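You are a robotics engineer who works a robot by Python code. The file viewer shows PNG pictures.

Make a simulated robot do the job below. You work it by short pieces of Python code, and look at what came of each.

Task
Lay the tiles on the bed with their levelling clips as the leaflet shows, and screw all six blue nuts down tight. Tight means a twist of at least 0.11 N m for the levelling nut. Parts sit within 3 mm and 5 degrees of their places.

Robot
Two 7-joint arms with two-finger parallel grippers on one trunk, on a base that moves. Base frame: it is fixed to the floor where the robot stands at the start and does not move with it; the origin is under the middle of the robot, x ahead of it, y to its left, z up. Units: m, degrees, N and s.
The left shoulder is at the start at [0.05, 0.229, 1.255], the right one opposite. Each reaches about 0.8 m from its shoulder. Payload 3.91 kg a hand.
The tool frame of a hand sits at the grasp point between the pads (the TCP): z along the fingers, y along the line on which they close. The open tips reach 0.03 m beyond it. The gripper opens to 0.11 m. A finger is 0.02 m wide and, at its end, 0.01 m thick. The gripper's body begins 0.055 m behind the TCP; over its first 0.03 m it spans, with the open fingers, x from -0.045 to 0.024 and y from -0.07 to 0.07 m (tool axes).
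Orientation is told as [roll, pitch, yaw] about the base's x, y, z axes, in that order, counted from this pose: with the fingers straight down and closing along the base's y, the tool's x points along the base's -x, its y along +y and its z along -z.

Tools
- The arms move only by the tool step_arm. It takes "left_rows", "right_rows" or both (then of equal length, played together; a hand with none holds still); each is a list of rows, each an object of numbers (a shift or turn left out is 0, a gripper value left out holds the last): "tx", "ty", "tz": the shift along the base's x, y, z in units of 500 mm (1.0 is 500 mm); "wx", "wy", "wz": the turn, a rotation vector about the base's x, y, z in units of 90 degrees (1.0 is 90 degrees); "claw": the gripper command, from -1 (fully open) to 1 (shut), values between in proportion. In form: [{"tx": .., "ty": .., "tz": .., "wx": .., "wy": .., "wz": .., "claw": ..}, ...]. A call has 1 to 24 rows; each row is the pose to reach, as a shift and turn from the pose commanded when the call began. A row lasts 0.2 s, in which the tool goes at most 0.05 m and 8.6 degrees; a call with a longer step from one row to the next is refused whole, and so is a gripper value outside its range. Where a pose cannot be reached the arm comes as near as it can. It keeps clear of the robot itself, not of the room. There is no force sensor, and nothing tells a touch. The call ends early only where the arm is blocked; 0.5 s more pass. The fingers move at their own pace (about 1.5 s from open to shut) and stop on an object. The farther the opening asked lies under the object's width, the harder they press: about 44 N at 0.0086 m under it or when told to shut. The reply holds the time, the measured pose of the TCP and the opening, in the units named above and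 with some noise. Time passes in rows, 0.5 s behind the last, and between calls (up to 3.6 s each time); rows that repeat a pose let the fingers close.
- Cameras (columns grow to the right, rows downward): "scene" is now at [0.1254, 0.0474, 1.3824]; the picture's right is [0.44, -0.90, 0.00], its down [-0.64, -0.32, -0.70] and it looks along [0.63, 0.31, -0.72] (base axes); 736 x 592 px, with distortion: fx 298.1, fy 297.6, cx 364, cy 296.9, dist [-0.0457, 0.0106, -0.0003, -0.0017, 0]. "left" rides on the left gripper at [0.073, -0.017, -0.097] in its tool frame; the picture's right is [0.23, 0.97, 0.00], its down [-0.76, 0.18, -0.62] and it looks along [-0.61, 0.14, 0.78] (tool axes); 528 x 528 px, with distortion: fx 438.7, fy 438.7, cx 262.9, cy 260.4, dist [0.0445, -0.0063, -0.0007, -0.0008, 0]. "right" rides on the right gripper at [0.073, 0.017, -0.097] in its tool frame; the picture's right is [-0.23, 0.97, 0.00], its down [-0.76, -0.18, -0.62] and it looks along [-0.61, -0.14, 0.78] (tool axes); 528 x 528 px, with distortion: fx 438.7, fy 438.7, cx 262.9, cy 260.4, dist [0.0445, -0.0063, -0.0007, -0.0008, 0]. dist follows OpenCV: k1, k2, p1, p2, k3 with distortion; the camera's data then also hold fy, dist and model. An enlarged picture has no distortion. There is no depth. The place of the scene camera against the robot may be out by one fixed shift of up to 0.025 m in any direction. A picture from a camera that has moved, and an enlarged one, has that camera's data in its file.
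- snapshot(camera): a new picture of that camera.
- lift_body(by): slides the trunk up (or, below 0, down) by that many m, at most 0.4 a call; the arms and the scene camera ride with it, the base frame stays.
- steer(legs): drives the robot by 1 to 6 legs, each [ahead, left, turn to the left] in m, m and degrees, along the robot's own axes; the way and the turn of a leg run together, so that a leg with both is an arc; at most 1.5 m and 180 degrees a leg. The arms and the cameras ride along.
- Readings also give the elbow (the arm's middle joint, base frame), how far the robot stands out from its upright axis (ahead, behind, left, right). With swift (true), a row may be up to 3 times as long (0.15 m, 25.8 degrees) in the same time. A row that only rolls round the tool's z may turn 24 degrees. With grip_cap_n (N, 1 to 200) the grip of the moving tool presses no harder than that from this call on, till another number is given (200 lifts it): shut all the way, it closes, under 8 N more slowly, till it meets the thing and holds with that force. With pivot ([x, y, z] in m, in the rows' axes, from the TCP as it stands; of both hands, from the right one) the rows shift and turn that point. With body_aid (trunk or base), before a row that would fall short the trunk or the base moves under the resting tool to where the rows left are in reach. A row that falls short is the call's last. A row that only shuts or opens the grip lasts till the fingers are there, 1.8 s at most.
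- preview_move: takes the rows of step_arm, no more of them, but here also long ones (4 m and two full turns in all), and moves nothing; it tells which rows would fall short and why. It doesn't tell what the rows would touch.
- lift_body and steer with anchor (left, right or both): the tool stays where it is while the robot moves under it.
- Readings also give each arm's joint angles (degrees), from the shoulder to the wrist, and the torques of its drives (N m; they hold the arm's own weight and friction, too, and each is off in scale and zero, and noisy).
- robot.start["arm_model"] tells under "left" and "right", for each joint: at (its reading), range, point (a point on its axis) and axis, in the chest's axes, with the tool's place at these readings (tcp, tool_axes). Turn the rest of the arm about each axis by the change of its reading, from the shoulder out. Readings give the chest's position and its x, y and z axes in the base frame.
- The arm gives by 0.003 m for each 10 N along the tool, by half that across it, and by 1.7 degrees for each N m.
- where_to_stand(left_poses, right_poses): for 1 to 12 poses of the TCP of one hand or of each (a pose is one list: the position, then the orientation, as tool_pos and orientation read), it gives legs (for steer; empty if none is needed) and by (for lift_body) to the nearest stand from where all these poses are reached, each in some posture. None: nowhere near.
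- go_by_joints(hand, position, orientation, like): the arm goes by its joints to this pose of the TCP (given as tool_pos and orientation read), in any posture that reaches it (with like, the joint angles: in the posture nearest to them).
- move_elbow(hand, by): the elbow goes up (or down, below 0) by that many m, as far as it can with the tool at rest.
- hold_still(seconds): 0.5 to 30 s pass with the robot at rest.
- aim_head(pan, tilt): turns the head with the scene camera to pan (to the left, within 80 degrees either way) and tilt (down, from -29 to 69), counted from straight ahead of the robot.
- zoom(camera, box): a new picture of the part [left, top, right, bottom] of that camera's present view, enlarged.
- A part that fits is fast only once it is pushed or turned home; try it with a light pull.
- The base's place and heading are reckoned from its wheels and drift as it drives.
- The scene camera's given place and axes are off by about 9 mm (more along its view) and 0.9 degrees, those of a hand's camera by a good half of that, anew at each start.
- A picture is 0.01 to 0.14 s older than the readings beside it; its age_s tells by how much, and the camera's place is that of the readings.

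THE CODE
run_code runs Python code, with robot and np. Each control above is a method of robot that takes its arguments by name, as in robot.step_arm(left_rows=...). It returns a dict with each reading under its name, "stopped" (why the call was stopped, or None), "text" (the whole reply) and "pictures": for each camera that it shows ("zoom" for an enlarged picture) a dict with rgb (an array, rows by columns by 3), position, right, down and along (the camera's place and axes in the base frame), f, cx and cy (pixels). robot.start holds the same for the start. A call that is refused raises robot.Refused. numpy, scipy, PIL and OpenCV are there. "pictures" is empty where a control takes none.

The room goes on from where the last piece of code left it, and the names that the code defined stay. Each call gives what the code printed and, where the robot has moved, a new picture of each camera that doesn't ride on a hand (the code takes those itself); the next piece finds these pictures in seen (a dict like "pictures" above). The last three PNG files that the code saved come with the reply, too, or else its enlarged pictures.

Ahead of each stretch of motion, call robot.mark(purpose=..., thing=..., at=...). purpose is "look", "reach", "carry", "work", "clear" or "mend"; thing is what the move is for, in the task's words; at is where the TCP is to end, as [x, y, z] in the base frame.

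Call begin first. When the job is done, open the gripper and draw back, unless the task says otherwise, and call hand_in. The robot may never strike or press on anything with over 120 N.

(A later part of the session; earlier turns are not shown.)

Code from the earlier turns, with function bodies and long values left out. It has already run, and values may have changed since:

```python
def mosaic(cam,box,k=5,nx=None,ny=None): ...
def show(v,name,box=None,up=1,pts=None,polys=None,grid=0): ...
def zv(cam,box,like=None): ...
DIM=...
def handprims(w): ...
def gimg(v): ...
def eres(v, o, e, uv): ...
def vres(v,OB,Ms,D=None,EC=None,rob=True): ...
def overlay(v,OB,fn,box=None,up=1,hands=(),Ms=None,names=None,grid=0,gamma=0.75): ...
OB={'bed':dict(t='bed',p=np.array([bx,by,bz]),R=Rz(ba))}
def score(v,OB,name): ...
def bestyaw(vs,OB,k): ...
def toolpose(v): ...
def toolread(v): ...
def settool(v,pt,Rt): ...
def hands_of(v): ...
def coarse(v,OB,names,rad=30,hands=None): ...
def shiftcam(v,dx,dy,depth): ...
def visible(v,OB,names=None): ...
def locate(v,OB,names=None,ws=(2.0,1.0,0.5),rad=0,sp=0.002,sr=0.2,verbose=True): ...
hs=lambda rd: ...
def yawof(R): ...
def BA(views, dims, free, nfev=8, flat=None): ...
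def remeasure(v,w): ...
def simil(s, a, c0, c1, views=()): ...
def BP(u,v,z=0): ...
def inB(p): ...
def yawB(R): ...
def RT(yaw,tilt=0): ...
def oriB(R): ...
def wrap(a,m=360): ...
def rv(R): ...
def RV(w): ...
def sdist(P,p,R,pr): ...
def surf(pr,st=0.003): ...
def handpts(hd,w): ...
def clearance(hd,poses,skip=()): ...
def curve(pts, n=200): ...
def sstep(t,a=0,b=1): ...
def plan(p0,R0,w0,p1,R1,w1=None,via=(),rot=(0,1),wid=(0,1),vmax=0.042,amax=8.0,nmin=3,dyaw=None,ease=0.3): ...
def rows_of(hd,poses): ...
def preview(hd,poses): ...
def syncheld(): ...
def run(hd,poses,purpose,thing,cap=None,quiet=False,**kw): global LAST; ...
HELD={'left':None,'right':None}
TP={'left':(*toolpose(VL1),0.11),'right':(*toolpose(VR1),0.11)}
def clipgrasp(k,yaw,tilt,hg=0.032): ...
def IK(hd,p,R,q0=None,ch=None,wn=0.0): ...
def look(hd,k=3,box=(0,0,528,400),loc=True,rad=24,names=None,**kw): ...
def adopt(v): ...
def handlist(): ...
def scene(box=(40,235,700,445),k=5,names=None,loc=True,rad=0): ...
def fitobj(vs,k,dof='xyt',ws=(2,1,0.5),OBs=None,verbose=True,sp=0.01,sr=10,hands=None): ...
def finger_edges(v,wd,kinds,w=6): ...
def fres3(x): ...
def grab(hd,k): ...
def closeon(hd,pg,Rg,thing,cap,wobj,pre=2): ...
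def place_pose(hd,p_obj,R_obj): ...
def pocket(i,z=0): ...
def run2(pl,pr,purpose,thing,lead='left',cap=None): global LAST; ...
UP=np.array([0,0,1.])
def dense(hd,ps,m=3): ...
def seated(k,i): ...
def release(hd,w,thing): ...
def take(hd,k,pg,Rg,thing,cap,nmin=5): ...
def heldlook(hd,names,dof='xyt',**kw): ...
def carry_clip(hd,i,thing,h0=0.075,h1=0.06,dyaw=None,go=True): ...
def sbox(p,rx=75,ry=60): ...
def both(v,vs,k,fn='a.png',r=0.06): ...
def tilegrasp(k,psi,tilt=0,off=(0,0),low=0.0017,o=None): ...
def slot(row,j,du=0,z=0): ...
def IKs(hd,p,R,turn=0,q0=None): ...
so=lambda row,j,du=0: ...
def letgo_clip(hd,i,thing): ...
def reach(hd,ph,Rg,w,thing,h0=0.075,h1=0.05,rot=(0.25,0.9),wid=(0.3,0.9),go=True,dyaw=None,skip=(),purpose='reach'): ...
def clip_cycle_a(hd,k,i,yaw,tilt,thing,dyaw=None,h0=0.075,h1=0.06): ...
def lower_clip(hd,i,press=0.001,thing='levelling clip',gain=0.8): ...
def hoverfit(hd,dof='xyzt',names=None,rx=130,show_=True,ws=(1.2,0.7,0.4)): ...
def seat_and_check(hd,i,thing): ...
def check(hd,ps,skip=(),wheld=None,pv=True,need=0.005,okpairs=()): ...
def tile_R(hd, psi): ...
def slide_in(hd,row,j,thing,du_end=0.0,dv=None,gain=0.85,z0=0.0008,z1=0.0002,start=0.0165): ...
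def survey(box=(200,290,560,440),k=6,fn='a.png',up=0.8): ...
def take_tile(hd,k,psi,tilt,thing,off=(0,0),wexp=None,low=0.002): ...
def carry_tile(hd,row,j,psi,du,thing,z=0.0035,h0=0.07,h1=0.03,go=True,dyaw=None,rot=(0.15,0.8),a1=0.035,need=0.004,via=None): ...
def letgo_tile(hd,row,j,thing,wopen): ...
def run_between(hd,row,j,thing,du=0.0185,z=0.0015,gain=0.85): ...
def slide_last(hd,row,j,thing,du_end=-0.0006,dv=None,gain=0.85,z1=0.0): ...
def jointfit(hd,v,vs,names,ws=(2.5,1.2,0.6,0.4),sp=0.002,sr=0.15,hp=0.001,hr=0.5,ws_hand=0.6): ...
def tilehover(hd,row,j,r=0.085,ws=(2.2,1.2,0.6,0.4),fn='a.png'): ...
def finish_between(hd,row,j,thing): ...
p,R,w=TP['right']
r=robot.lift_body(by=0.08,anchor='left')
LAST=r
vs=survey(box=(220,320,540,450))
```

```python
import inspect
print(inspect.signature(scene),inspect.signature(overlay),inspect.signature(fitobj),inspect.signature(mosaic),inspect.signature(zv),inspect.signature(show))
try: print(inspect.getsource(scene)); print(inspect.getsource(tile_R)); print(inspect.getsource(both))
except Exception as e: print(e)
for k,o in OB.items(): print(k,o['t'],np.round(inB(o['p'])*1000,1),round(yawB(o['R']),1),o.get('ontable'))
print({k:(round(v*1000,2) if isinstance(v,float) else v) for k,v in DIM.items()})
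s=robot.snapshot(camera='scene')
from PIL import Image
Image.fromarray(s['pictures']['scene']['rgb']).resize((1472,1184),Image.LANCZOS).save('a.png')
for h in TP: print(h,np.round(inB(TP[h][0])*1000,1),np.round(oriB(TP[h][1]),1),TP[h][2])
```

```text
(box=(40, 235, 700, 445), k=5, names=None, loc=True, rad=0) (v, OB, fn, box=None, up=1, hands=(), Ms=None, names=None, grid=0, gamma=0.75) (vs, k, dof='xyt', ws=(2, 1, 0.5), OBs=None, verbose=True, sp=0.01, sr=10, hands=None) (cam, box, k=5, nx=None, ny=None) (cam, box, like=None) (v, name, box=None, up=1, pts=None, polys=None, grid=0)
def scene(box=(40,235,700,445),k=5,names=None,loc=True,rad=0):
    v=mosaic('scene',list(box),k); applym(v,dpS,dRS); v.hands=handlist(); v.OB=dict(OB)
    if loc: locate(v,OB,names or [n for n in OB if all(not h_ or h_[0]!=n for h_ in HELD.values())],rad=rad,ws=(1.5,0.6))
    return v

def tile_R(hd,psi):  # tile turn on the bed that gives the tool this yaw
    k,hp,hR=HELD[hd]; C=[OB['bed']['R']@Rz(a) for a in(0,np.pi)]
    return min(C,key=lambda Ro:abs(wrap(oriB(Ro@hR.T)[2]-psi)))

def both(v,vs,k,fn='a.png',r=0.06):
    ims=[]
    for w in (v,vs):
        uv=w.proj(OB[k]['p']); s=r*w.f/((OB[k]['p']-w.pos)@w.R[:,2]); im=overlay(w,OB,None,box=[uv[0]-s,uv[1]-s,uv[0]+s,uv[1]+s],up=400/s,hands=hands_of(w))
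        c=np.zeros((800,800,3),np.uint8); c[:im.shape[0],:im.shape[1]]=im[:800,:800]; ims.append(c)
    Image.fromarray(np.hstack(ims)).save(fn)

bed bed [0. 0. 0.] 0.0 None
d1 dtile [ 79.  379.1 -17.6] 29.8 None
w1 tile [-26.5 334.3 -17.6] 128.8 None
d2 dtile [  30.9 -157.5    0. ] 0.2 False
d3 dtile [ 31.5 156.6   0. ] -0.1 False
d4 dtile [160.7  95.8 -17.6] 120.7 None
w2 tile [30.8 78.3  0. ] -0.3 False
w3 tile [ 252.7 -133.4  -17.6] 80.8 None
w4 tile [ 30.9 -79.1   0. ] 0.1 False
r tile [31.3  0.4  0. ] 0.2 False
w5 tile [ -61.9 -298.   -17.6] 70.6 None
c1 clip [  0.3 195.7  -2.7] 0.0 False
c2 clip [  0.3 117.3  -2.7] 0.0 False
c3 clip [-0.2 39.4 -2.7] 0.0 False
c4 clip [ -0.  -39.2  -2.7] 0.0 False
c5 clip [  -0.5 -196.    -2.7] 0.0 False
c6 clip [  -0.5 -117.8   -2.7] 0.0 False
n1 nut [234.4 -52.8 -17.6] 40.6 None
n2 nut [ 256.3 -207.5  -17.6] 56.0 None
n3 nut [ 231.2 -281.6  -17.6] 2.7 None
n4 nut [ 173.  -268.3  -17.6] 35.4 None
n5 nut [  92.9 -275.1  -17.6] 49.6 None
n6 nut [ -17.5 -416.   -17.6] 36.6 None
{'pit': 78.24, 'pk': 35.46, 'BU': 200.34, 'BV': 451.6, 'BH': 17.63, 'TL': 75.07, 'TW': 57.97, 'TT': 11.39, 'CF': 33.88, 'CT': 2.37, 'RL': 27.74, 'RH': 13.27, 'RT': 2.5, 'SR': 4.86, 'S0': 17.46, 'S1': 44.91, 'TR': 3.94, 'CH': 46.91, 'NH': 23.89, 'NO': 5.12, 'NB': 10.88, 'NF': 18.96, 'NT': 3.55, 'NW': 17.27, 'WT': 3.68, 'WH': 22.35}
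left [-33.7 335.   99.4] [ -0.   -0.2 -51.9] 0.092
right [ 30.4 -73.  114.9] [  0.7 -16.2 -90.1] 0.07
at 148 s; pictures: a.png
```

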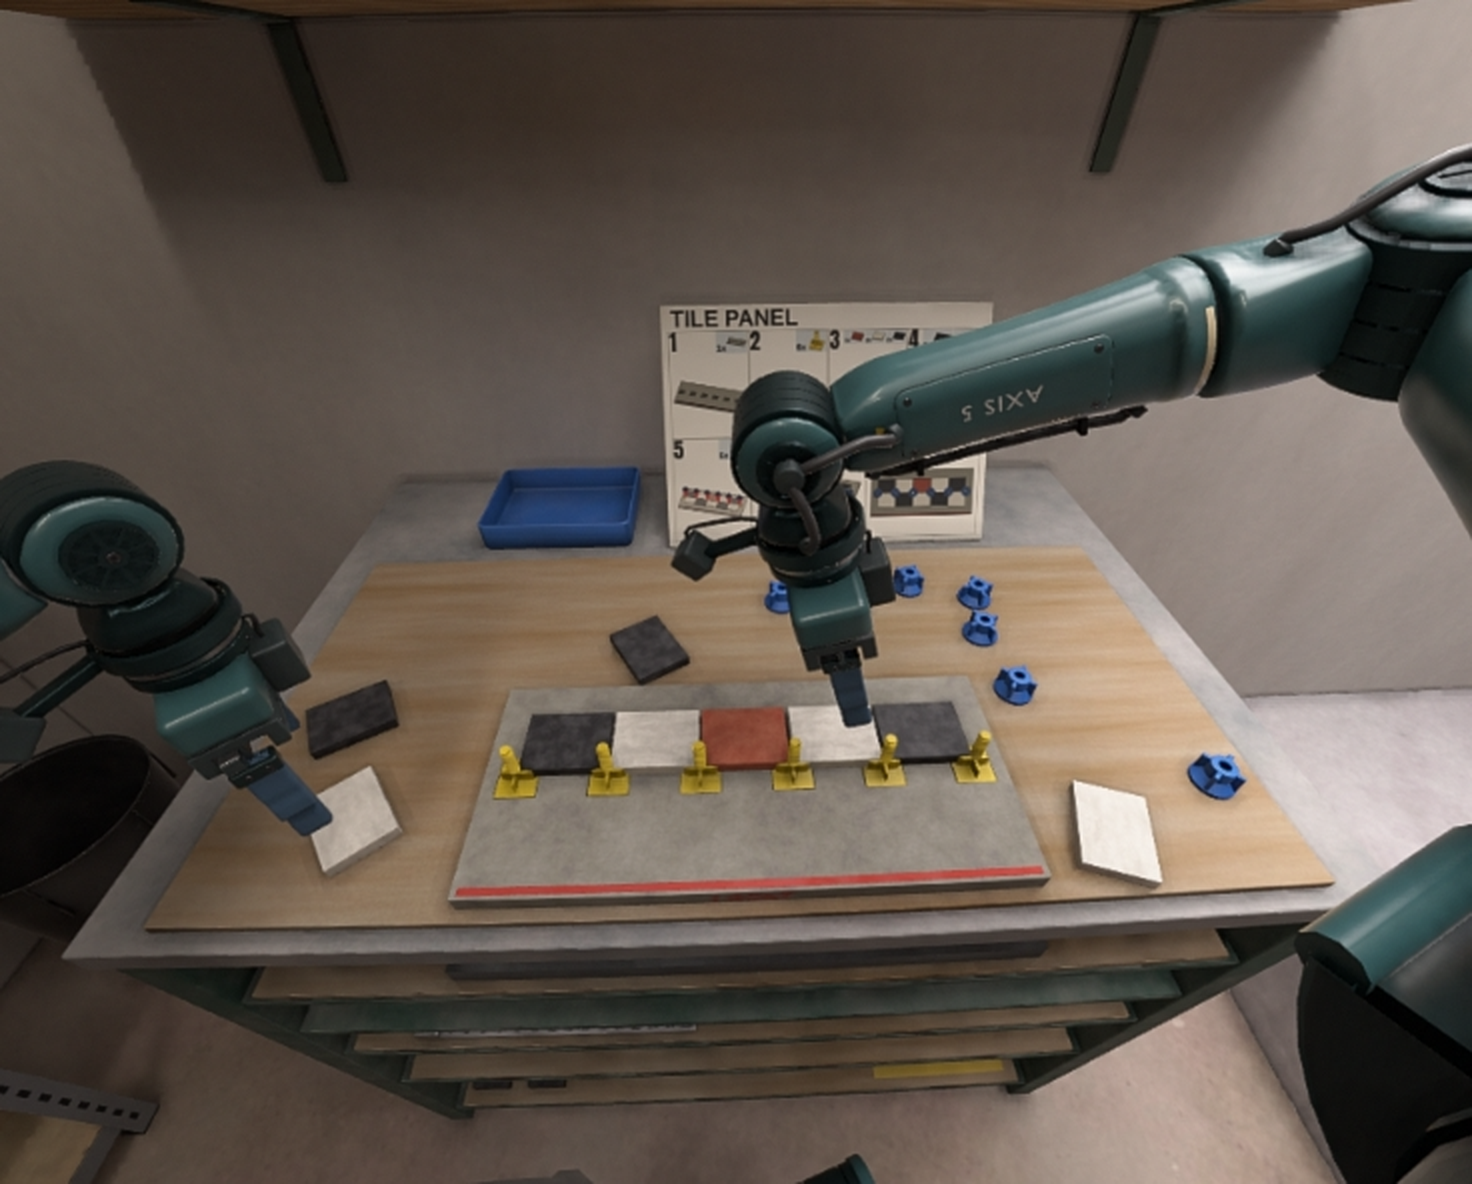

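```python
v=look('right',names=[n for n in OB if OB[n]['t']!='nut']); adopt(v)
pg,Rg=tilegrasp('w3',-99.2,0,low=0.002)
ps=reach('right',pg+0.045*UP,Rg,0.092,'white tile',h0=0.0,h1=0.03,rot=(0.05,0.85),wid=(0.1,0.8),go=False)
for p,R,w in ps: print(np.round(inB(p)*1000,1),np.round(oriB(R),1),round(w,3))
print(CLR)
```

```text
located right 32 edges; median 0.110 mm shift [ 0.1 -0.1 -0.6] rot [ 0.04  0.19 -0.05] sd [0.1  0.07 0.13]
true [ 30.2 -73.  114.2] [  0.53 -16.1  -90.1 ] true-aim [-0.23 -0.02 -0.73] [ 0.1   0.17 -0.05] true-read [1.6 1.3 0.1] [ 0.12 -0.08  0.12]
right 9 rows; clear: hand-back 27.4@26 hand-w3 36.6@26 hand-c6 45.2@5 hand-board 47.0@26 hand-c4 47.4@3 | every row is in reach
[ 36.2 -74.6 113.5] [  0.6 -13.9 -91.4] 0.073
[ 64.6 -82.3 109.7] [  0.6  -9.8 -93.7] 0.079
[ 98.8 -91.6 104.7] [  0.5  -6.9 -95.3] 0.082
[ 132.9 -100.9   99. ] [  0.4  -4.6 -96.6] 0.085
[ 166.9 -110.1   92.6] [  0.3  -2.7 -97.7] 0.088
[ 200.6 -119.3   84.8] [  0.1  -1.1 -98.6] 0.091
[ 230.9 -127.5   75.5] [ -0.    0.  -99.2] 0.092
[ 248.6 -132.3   66.1] [ -0.    0.  -99.2] 0.092
[ 252.7 -133.4   59.4] [  0.    0.  -99.2] 0.092
{('hand', 'board'): (np.float64(0.04700000000000004), 26), ('hand', 'bed'): (np.float64(0.0636080534747478), 14), ('hand', 'd2'): (np.float64(0.062392200797892), 11), ('hand', 'w2'): (np.float64(0.13234068969938864), 2), ('hand', 'w4'): (np.float64(0.0591212343970439), 10), ('hand', 'r'): (np.float64(0.07547134780990075), 9), ('hand', 'c3'): (np.float64(0.1128286622385227), 2), ('hand', 'c4'): (np.float64(0.04738079125767671), 3), ('hand', 'c5'): (np.float64(0.10480626942198952), 6), ('hand', 'c6'): (np.float64(0.04524524782035582), 5), ('hand', 'back'): (np.float64(0.02743530683332973), 26), ('hand', 'n1'): (np.float64(0.05736880352244301), 26), ('hand', 'w3'):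 (np.float64(0.036602181393014695), 26), ('hand', 'n2'): (np.float64(0.057200146984834756), 26), ('hand', 'n4'): (np.float64(0.12469964337622579), 26), ('hand', 'n3'): (np.float64(0.1324610478553813), 21)}
at 148 s; pictures: scene, 1140_zoom.png, 1141_zoom.png, 1142_zoom.png
```

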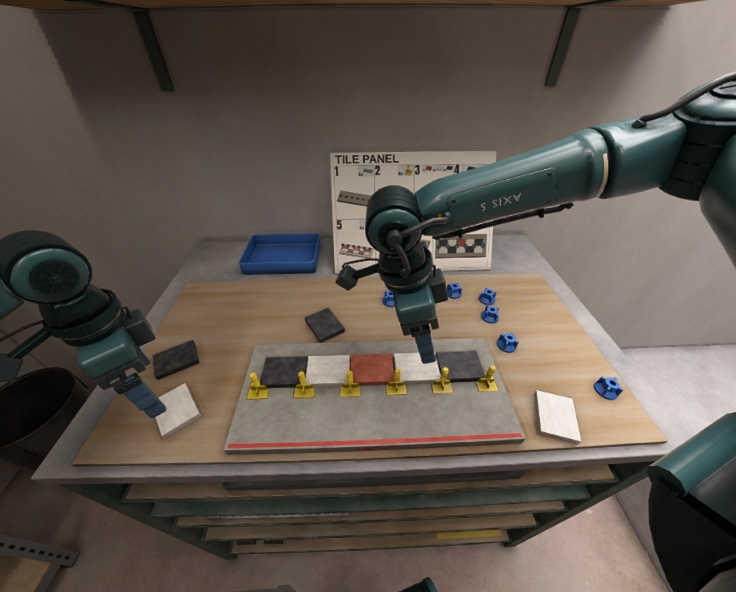

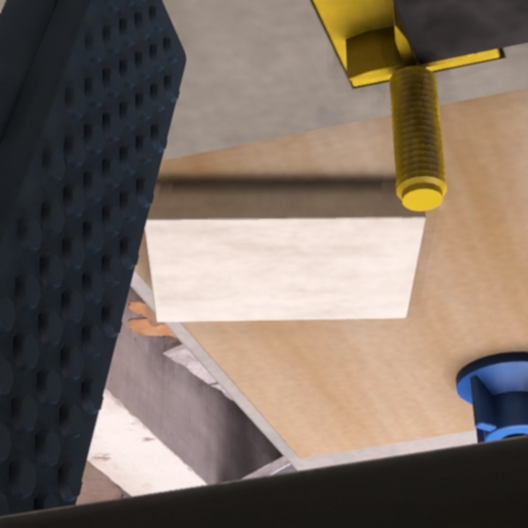

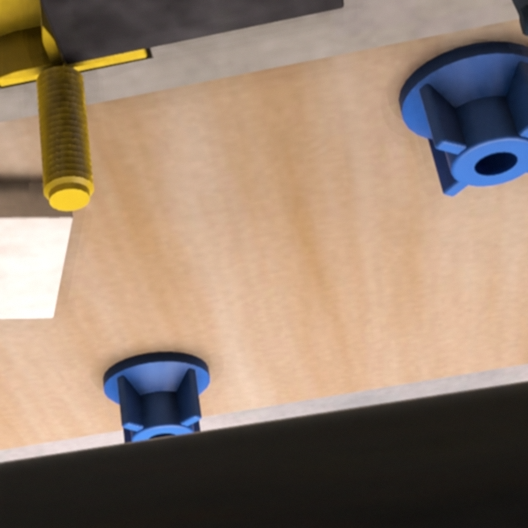

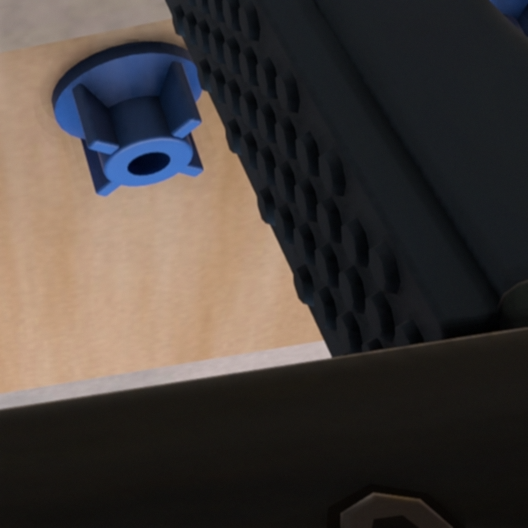

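```python
run('right',ps,'reach','white tile')
v=look('right',names=[n for n in OB if OB[n]['t']!='nut' or n in('n1','n2')]); adopt(v)
vs=scene(box=sbox(OB['w3']['p'],110,70),names=[n for n in OB if OB[n]['t']!='nut'])
both(v,vs,'w3',r=0.12)
```

```text
t 150.0 right 9 rows; at [ 251.2 -133.9   60.1] read-aim [-1.5 -0.5  0.8] [-0.07  0.21  0.16] w 0.0925 q [91.5, 39.9, -111.3, 55.3, -77.1, 74.2, -47.2] tq [15.2, 0.97, 4.61, -0.41, 0.12, -0.14, 0.23] chest z 1.2376 
located right 8 edges; median 0.044 mm shift [-0.1 -1.   0.8] rot [-0.1   0.04  0.22] sd [0.4  0.28 0.21]
true [ 252.4 -134.5   60.3] [ -0.05  -0.09 -98.98] true-aim [-0.26 -1.1   0.92] [-0.08  0.07  0.22] true-read [ 1.6 -0.2 -0.2] [ 0.01 -0.    0.13]
located scene 18 edges; median 0.039 mm shift [0.3 0.  0.5] rot [-0.01  0.02 -0.  ] sd [0.26 0.44 0.34]
at 150 s; pictures: scene, a.png
```

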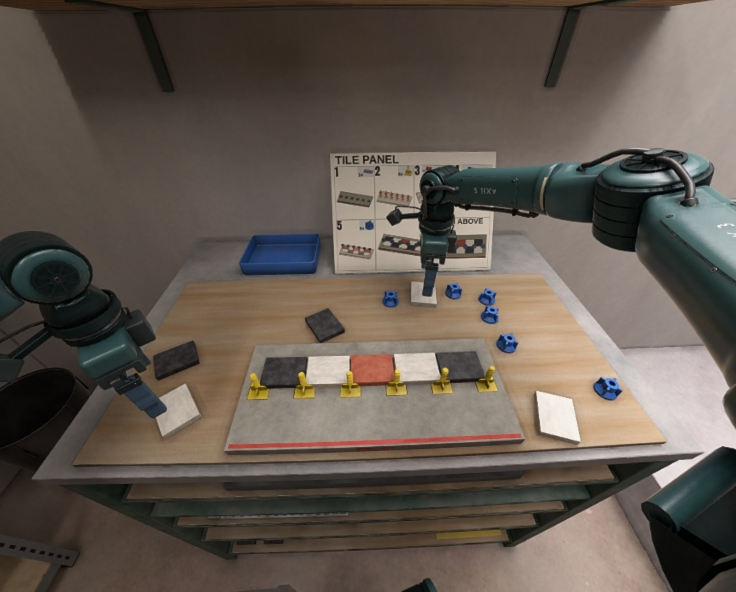

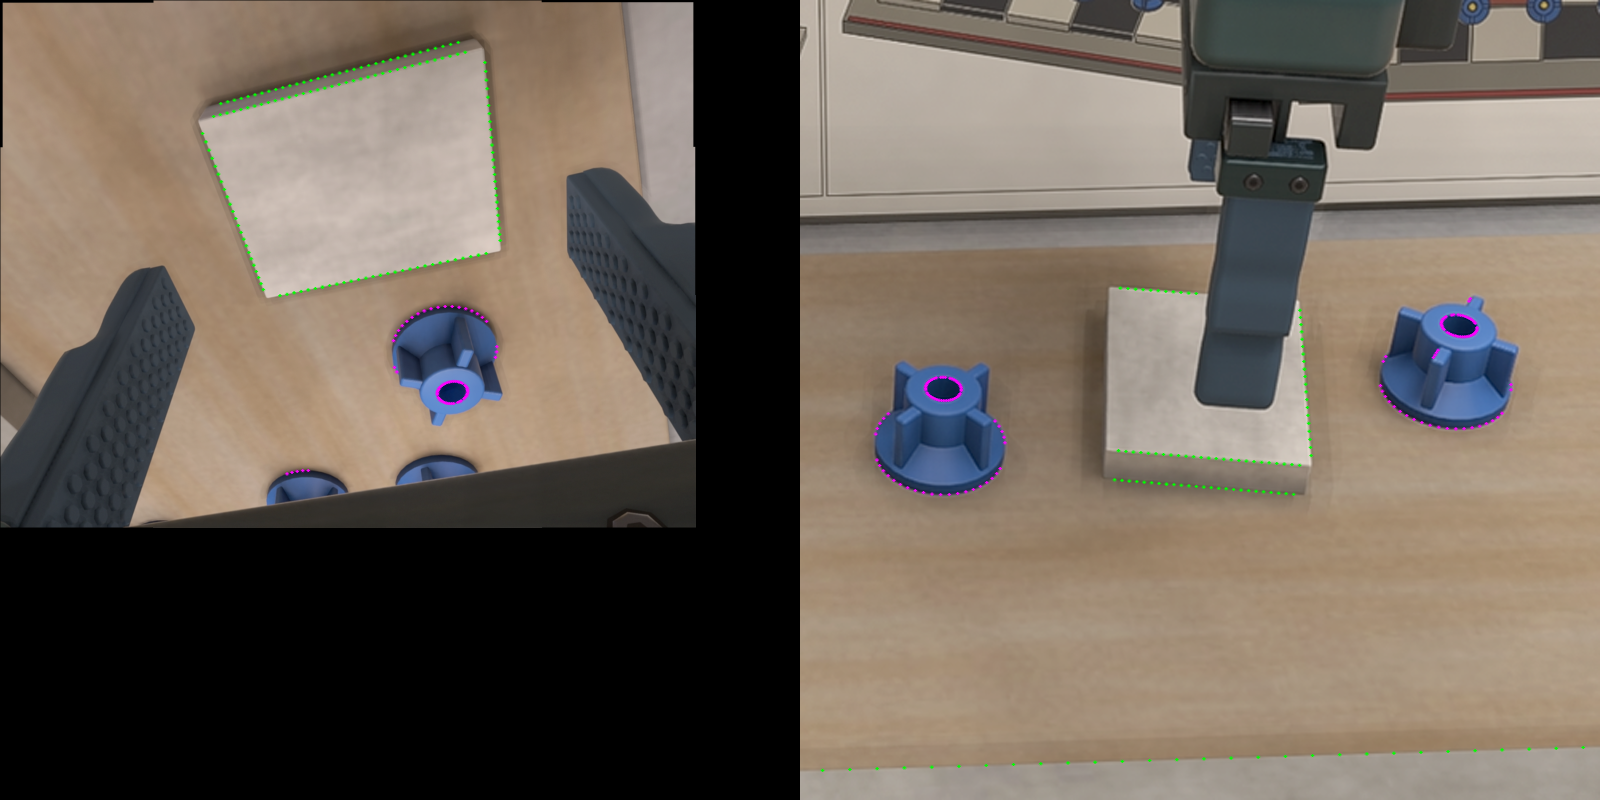

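```python
v=take_tile('right','w3',-99.2,0,'white tile',wexp=DIM['TL'])
def carry_front(hd,j,du,thing,vias,z=0.0035,rot=(0.15,0.8),go=False,need=0.004,okpairs=(),dyaw=None):
    p1,R1=place_pose(hd,slot(-1,j,du,z),tile_R(hd,0)); p0=TP[hd][0]; B=OB['bed']['R']
    via=[(p0+B@np.array(x[1:]) if x[0]=='s' else p1+B@np.array(x[1:])) for x in vias]
    ps=plan(*TP[hd],p1,R1,via=via,rot=rot,dyaw=dyaw)
    for p,R,w in ps: print(np.round(inB(p)*1000,1),np.round(oriB(R),1))
    check(hd,ps,wheld=LAST[hd+'_width'],need=need,okpairs=okpairs)
    if go: run(hd,ps,'carry',thing)
    return ps
ps=carry_front('right',3,0.022,'white tile',[('s',0,0,0.075),('s',0,0,0.09),('s',-0.05,0.02,0.095),('e',0.08,-0.03,0.08),('e',-0.02,0,0.085),('e',-0.015,0,0.04),('e',-0.008,0,0.008)],rot=(0.15,0.75))
print({k:round(float(x[0])*1000,1) for k,x in CLR.items() if x[0]<0.03})
```

```text
grasp clear hand-board 2.0@0 hand-w3 8.5@0 hand-back 27.4@0 hand-n1 49.3@0 hand-n2 50.6@0
t 152.4 right 6 rows; at [ 251.6 -132.9   13.7] read-aim [-1.   0.5 -0.6] [-0.1   0.02 -0.34] w 0.0747 q [85.8, 37.4, -111.0, 50.8, -77.3, 69.8, -48.3] tq [15.21, 1.48, 4.14, -0.25, 0.28, 0.01, 0.24] chest z 1.2376 
w3 at [ 252.54 -133.55  -16.71] ori [ 0.    0.   81.03] moved [-0.11 -0.16  0.93] [0.   0.   0.22] edges [5] pts 244 med 0.034 sd [0.03 0.06 0.07 0.06]
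[-0.1788 -0.0838 31.0743]
[ 252.6 -133.4   29.3] [  0.    0.  -99.2]
[ 249.2 -131.9   62.4] [  0.    0.  -99.2]
[ 232.2 -124.6   85.1] [  0.    0.  -94.4]
[ 212.7 -116.1   93.9] [  0.    0.  -86.9]
[ 191.3 -106.8   99.1] [  0.    0.  -79.4]
[168.4 -97.  102.4] [  0.    0.  -71.9]
[144.5 -86.7 104.6] [  0.    0.  -64.4]
[120.1 -76.3 105.8] [  0.    0.  -56.9]
[ 95.4 -65.9 106.1] [  0.    0.  -49.4]
[ 70.9 -55.6 105.6] [  0.    0.  -41.9]
[ 46.6 -45.5 104.2] [  0.    0.  -34.4]
[ 23.1 -35.8 101.8] [  0.    0.  -26.9]
[  0.6 -26.5  97.9] [  0.    0.  -19.4]
[-20.5 -17.9  92.3] [  0.   0. -12.]
[-39.7  -9.9  83.5] [ 0.   0.  -4.5]
[-56.9  -2.2  64.6] [ 0.   0.  -0.2]
[-57.    0.   42.4] [ 0.   0.  -0.2]
[-52.7   0.1  34.6] [ 0.   0.  -0.2]
right 18 rows; clear: w3-bed 3.8@53 hand-bed 4.9@53 w3-board 5.9@0 hand-board 7.0@0 w3-c3 7.5@53 | every row is in reach
{('hand', 'board'): 7.0, ('hand', 'bed'): 4.9, ('hand', 'back'): 27.5, ('w3', 'board'): 5.9, ('w3', 'bed'): 3.8, ('w3', 'n1'): 29.1, ('w3', 'n2'): 24.6, ('w3', 'w4'): 25.8, ('w3', 'r'): 25.7, ('hand', 'c4'): 26.4, ('w3', 'c4'): 7.6, ('hand', 'c3'): 18.7, ('w3', 'c3'): 7.5, ('w3', 'w2'): 25.5}
at 152 s; pictures: scene, 1173_zoom.png, 1174_zoom.png, 1175_zoom.png
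```

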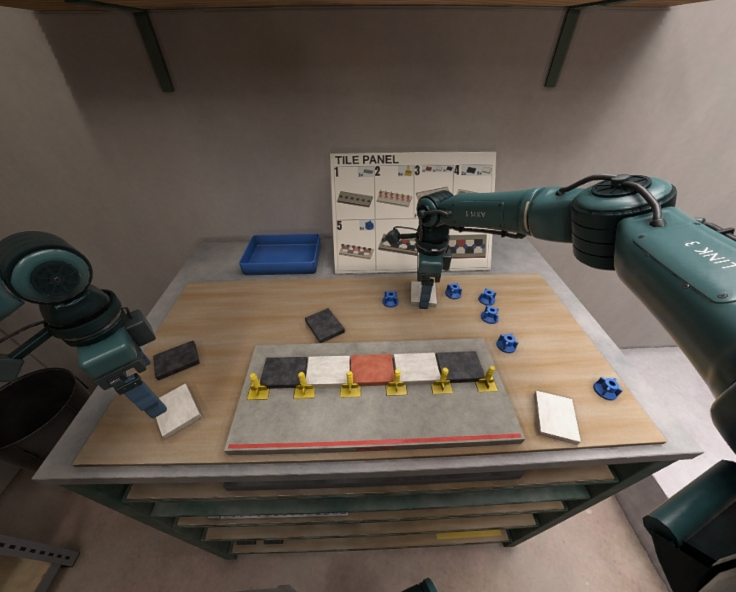

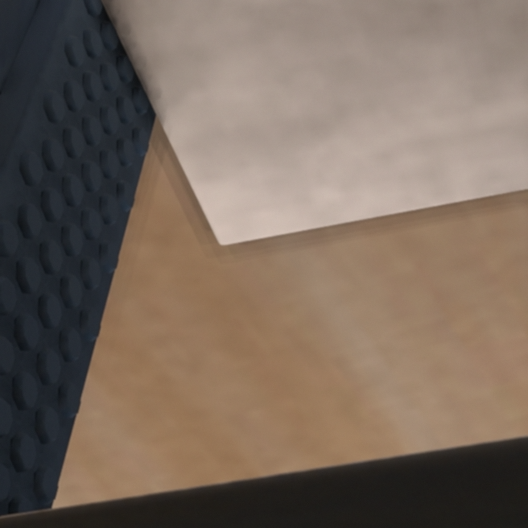

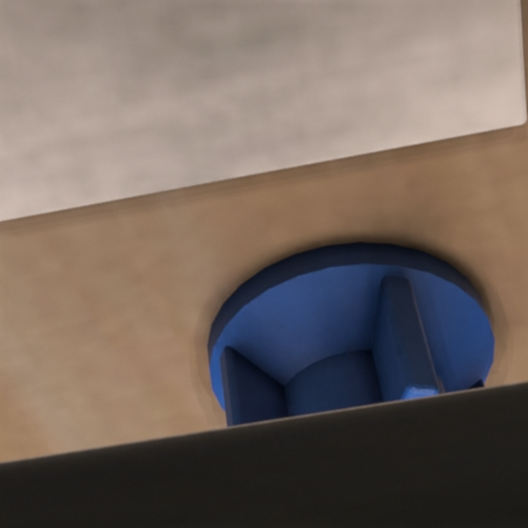

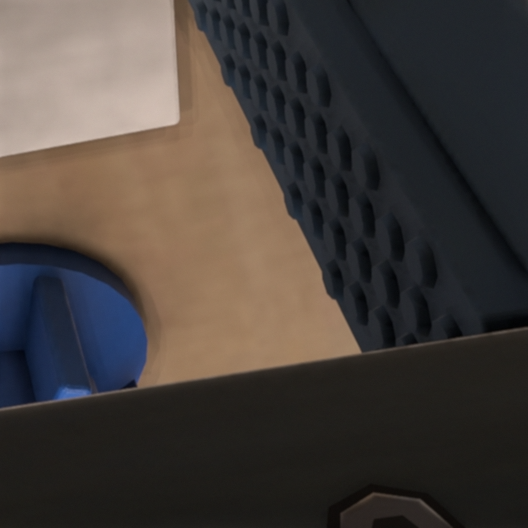

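```python
ps=carry_front('right',3,0.022,'white tile',[('s',0,0,0.075),('s',0,0,0.09),('s',-0.05,0.02,0.095),('e',0.08,-0.03,0.088),('e',-0.025,0,0.1),('e',-0.02,0,0.05),('e',-0.01,0,0.008)],rot=(0.15,0.75),go=True)
v,vs=tilehover('right',-1,3)
```

```text
[ 252.6 -133.4   29.5] [  0.    0.  -99.2]
[ 249.1 -131.9   62.9] [  0.    0.  -99.2]
[ 231.8 -124.4   85.9] [  0.    0.  -94.2]
[ 211.9 -115.8   95.2] [  0.    0.  -86.6]
[ 190.  -106.4  101.1] [  0.   0. -79.]
[166.6 -96.4 105.3] [  0.    0.  -71.5]
[142.2 -86.  108.3] [  0.    0.  -63.9]
[117.2 -75.5 110.4] [  0.    0.  -56.3]
[ 91.9 -65.  111.6] [  0.    0.  -48.7]
[ 66.7 -54.5 111.9] [  0.    0.  -41.2]
[ 42.  -44.4 111.2] [  0.    0.  -33.6]
[ 17.9 -34.6 109.2] [  0.   0. -26.]
[ -5.  -25.3 105.5] [  0.    0.  -18.4]
[-26.4 -16.7  99.4] [  0.    0.  -10.8]
[-45.8  -8.7  89.2] [ 0.   0.  -3.3]
[-60.9  -1.4  64.6] [ 0.   0.  -0.2]
[-57.7   0.1  42.1] [ 0.   0.  -0.2]
[-52.7   0.1  34.6] [ 0.   0.  -0.2]
right 18 rows; clear: w3-bed 3.8@53 hand-bed 4.9@53 w3-board 6.0@0 hand-board 7.1@0 w3-c3 7.5@53 | every row is in reach
t 156.4 right 18 rows; at [-53.8   2.4  32.3] read-aim [-1.   2.3 -2.3] [ 0.2   0.1  -0.51] w 0.0747 q [93.3, 38.5, -115.9, 122.2, -101.0, 68.3, -73.7] tq [11.06, 1.08, 5.54, 1.72, 0.23, -0.02, 0.18] chest z 1.2391 
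located scene 48 edges; median 0.054 mm shift [-0.4  0.1 -0.1] rot [-0.   -0.05  0.  ] sd [0.34 0.35 0.24]
true [-54.2   1.   32.6] [ 0.26  0.19 -0.59] true-aim [-1.41  0.92 -1.97] [ 0.26  0.19 -0.36] true-read [-0.4  0.5 -0.6] [0.03 0.07 0.1 ]
w3 at [-54.04   1.02   1.42] [ -0.26   0.03 179.64] held [-0.21 -0.12 31.19] edges 22 4 med 0.040 0.086
off slot [-23.48   1.02   1.42] clips [array([-0.23,  0.24]), array([-0.03, -0.06])]
at 156 s; pictures: scene, a.png
```

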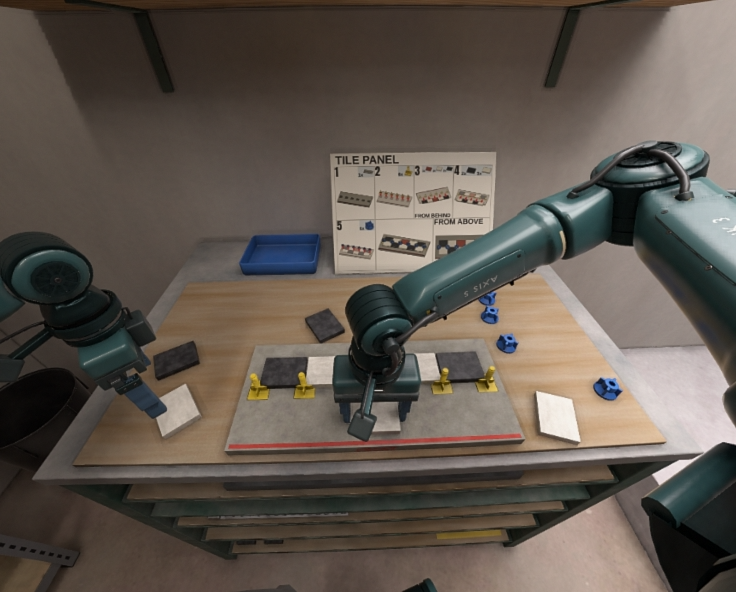

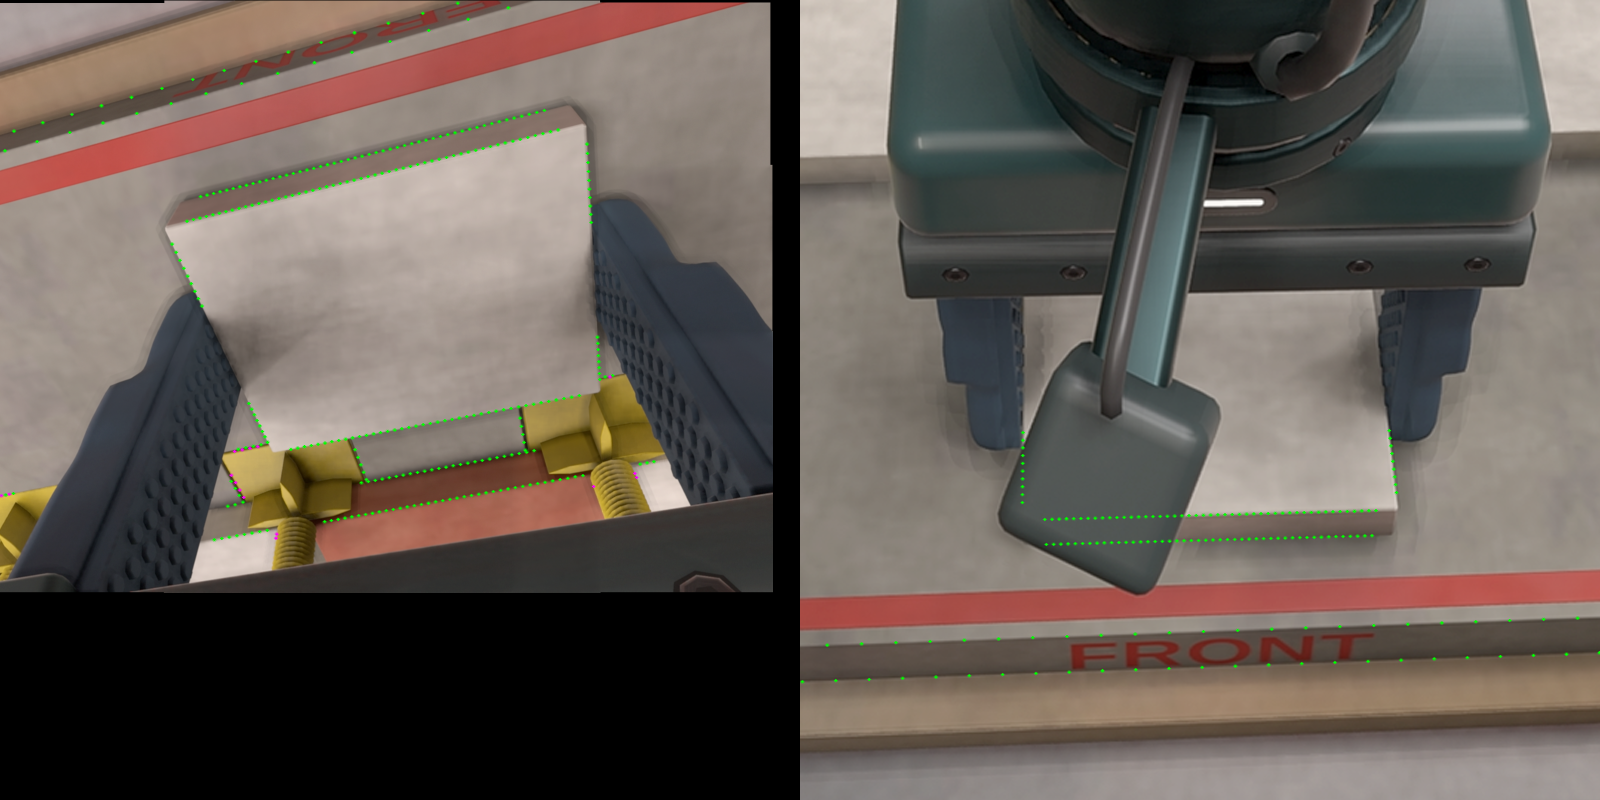

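```python
slide_in('right',-1,3,'white tile',du_end=-0.0002,z1=0,gain=0.8)
v,vs=tilehover('right',-1,3,ws=(1,0.5,0.4))
```

```text
w3-c3 -0.1@7 w3-c4 0.1@7 w3-bed 0.3@7 hand-bed 1.4@7 hand-c3 3.5@7 | every row is in reach
t 158.2 right 8 rows; at [-29.7  -0.2  33.1] read-aim [ 0.8 -0.6  1.9] [ 0.15 -0.11  0.07] w 0.0747 q [93.4, 39.5, -115.6, 118.3, -99.1, 68.0, -79.5] tq [10.76, 1.05, 5.7, 0.91, 0.18, -0.12, 0.13] chest z 1.239 
located scene 52 edges; median 0.047 mm shift [-0.4 -0.1 -0. ] rot [ 0.01 -0.05  0.01] sd [0.34 0.34 0.24]
true [-30.   -0.6  31.5] [ 0.    0.25 -0.16] true-aim [ 0.5  -0.91  0.35] [-0.05  0.04  0.15] true-read [ 0.  -1.2 -1.7] [-0.3   0.13  0.06]
w3 at [-29.9   -0.69   0.42] [  -0.15    0.02 -179.85] held [-0.2  -0.11 31.12] edges 16 4 med 0.042 0.090
off slot [ 0.67 -0.69  0.42] clips [array([-0.23,  0.24]), array([-0.03, -0.06])]
at 158 s; pictures: scene, a.png
```

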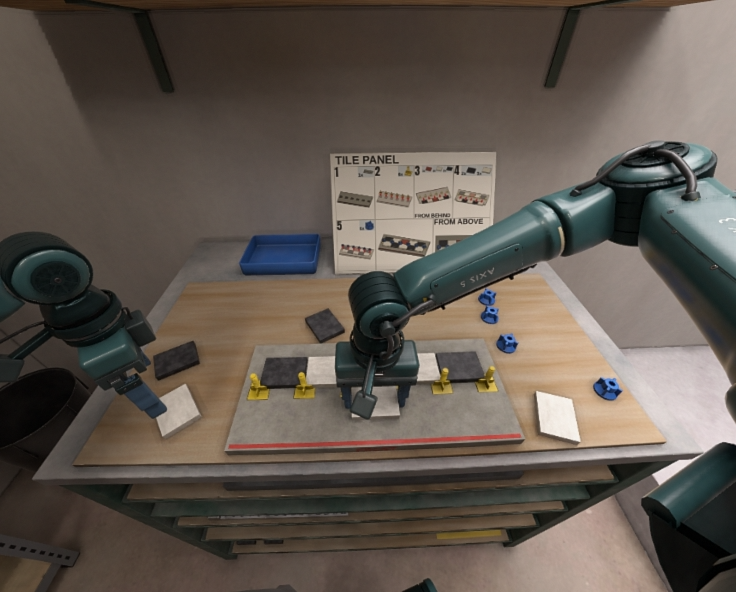

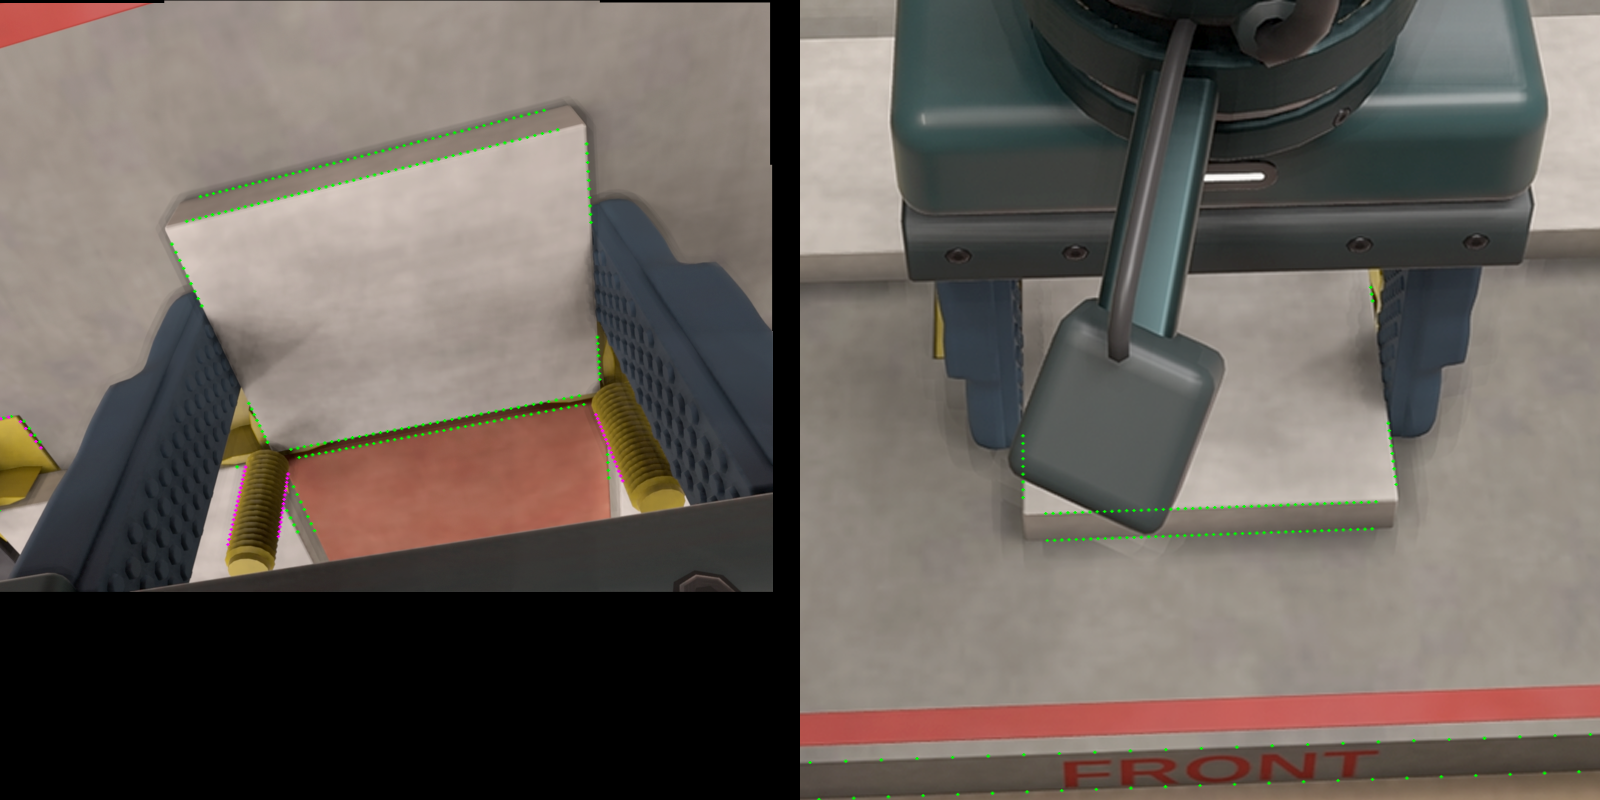

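```python
letgo_tile('right',-1,3,'white tile',0.086)
pg,Rg=tilegrasp('w5',-109.4,0,low=0.002)
p0=TP['right'][0]; B=OB['bed']['R']; ph=pg+0.045*UP
ps=plan(*TP['right'],ph,Rg,0.092,via=[p0+0.04*UP,p0+B@[-0.01,0,0.07],p0+B@[-0.03,-0.06,0.07],ph+B@[0,0.04,0.04],ph+0.025*UP],rot=(0.12,0.95),wid=(0.3,0.8))
for p,R,w in ps: print(np.round(inB(p)*1000,1),np.round(oriB(R),1),round(w,3))
check('right',ps,need=0.003)
print({k:round(float(x[0])*1000,1) for k,x in CLR.items() if x[0]<0.03})
```

```text
[-30.6  -1.   47. ] [ 0.   0.2 -0.2] 0.086
[-34.3  -7.1  67.7] [-0.   0.2 -4.7] 0.086
[-38.1 -18.5  78.3] [ -0.    0.2 -12.4] 0.086
[-41.7 -33.5  85. ] [ -0.    0.2 -20.1] 0.086
[-45.  -51.5  89.5] [ -0.    0.2 -27.9] 0.087
[-48.1 -72.   92.4] [ -0.1   0.2 -35.6] 0.087
[-50.8 -94.5  94.2] [ -0.1   0.2 -43.3] 0.088
[ -53.3 -118.7   95. ] [ -0.1   0.1 -51.1] 0.089
[ -55.4 -144.2   95. ] [ -0.1   0.1 -58.8] 0.089
[ -57.3 -170.4   94.1] [ -0.1   0.1 -66.5] 0.09
[ -58.8 -197.    92.5] [ -0.1   0.1 -74.3] 0.09
[ -60.  -223.2   90. ] [ -0.    0.1 -82. ] 0.091
[ -60.9 -248.3   86.3] [ -0.    0.  -89.8] 0.092
[ -61.5 -271.1   81.1] [ -0.    0.  -97.5] 0.092
[ -61.8 -288.2   74.1] [  -0.     0.  -104.6] 0.092
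[ -61.9 -295.8   67.2] [  -0.    0. -109.] 0.092
[ -61.9 -298.    59.4] [   0.     0.  -109.4] 0.092
right 17 rows; clear: hand-w3 5.3@1 hand-c3 6.3@0 hand-bed 6.9@0 hand-c4 7.3@0 hand-c5 18.6@34 | every row is in reach
{('hand', 'board'): 24.3, ('hand', 'bed'): 6.9, ('hand', 'w2'): 21.8, ('hand', 'w3'): 5.3, ('hand', 'w4'): 22.3, ('hand', 'r'): 22.8, ('hand', 'c3'): 6.3, ('hand', 'c4'): 7.3, ('hand', 'c6'): 22.7, ('hand', 'c5'): 18.6}
at 159 s; pictures: scene
```

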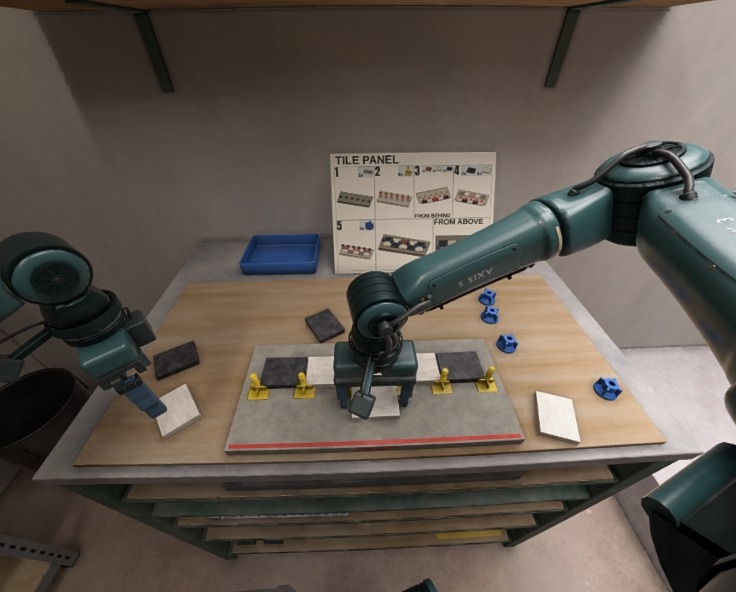

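```python
run('right',ps,'reach','white tile')
v=look('right',names=[n for n in OB if OB[n]['t']!='nut' or n in('n6',)]); adopt(v)
vs=survey(box=(220,320,640,450),fn='b.png')
both(v,vs,'w5',r=0.1)
```

```text
t 162.9 right 17 rows; at [ -61.2 -296.8   59.7] read-aim [0.7 1.2 0.4] [ 0.1   0.28 -0.24] w 0.0914 q [104.3, 110.4, -120.4, 134.5, -105.2, 81.7, -23.7] tq [-0.06, -1.24, 4.62, 1.86, 0.12, -0.14, 0.14] chest z 1.2395 
located right 8 edges; median 0.025 mm shift [ 1.6 -0.2 -0.3] rot [ 0.    0.25 -0.01] sd [0.32 0.26 0.22]
true [ -60.8 -298.5   59.1] [  -0.25   -0.   -109.41] true-aim [ 1.09 -0.59 -0.27] [ 0.08  0.23 -0.01] true-read [ 1.8 -1.2  0. ] [0.02 0.03 0.08]
located scene 34 edges; median 0.059 mm shift [0.1 0.3 0.2] rot [-0.03 -0.01 -0.01] sd [0.24 0.27 0.17]
d3 (1, 1) off [0.92 0.16] -0.11 | d2 (1, 5) off [ 0.31 -0.94] 0.22 | r (1, 3) off [0.78 0.47] 0.27 | w2 (1, 2) off [0.29 0.06] -0.3 | w4 (1, 4) off [ 0.31 -0.83] 0.13 | w3 (-1, 3) off [ 0.72 -0.75] 0.23 | 
c1 [0.28 0.06] c2 [ 0.29 -0.05] c3 [-0.16  0.2 ] c4 [-0.   -0.42] c6 [-0.54 -0.32] c5 [-0.46 -0.36]
at 163 s; pictures: scene, a.png
```

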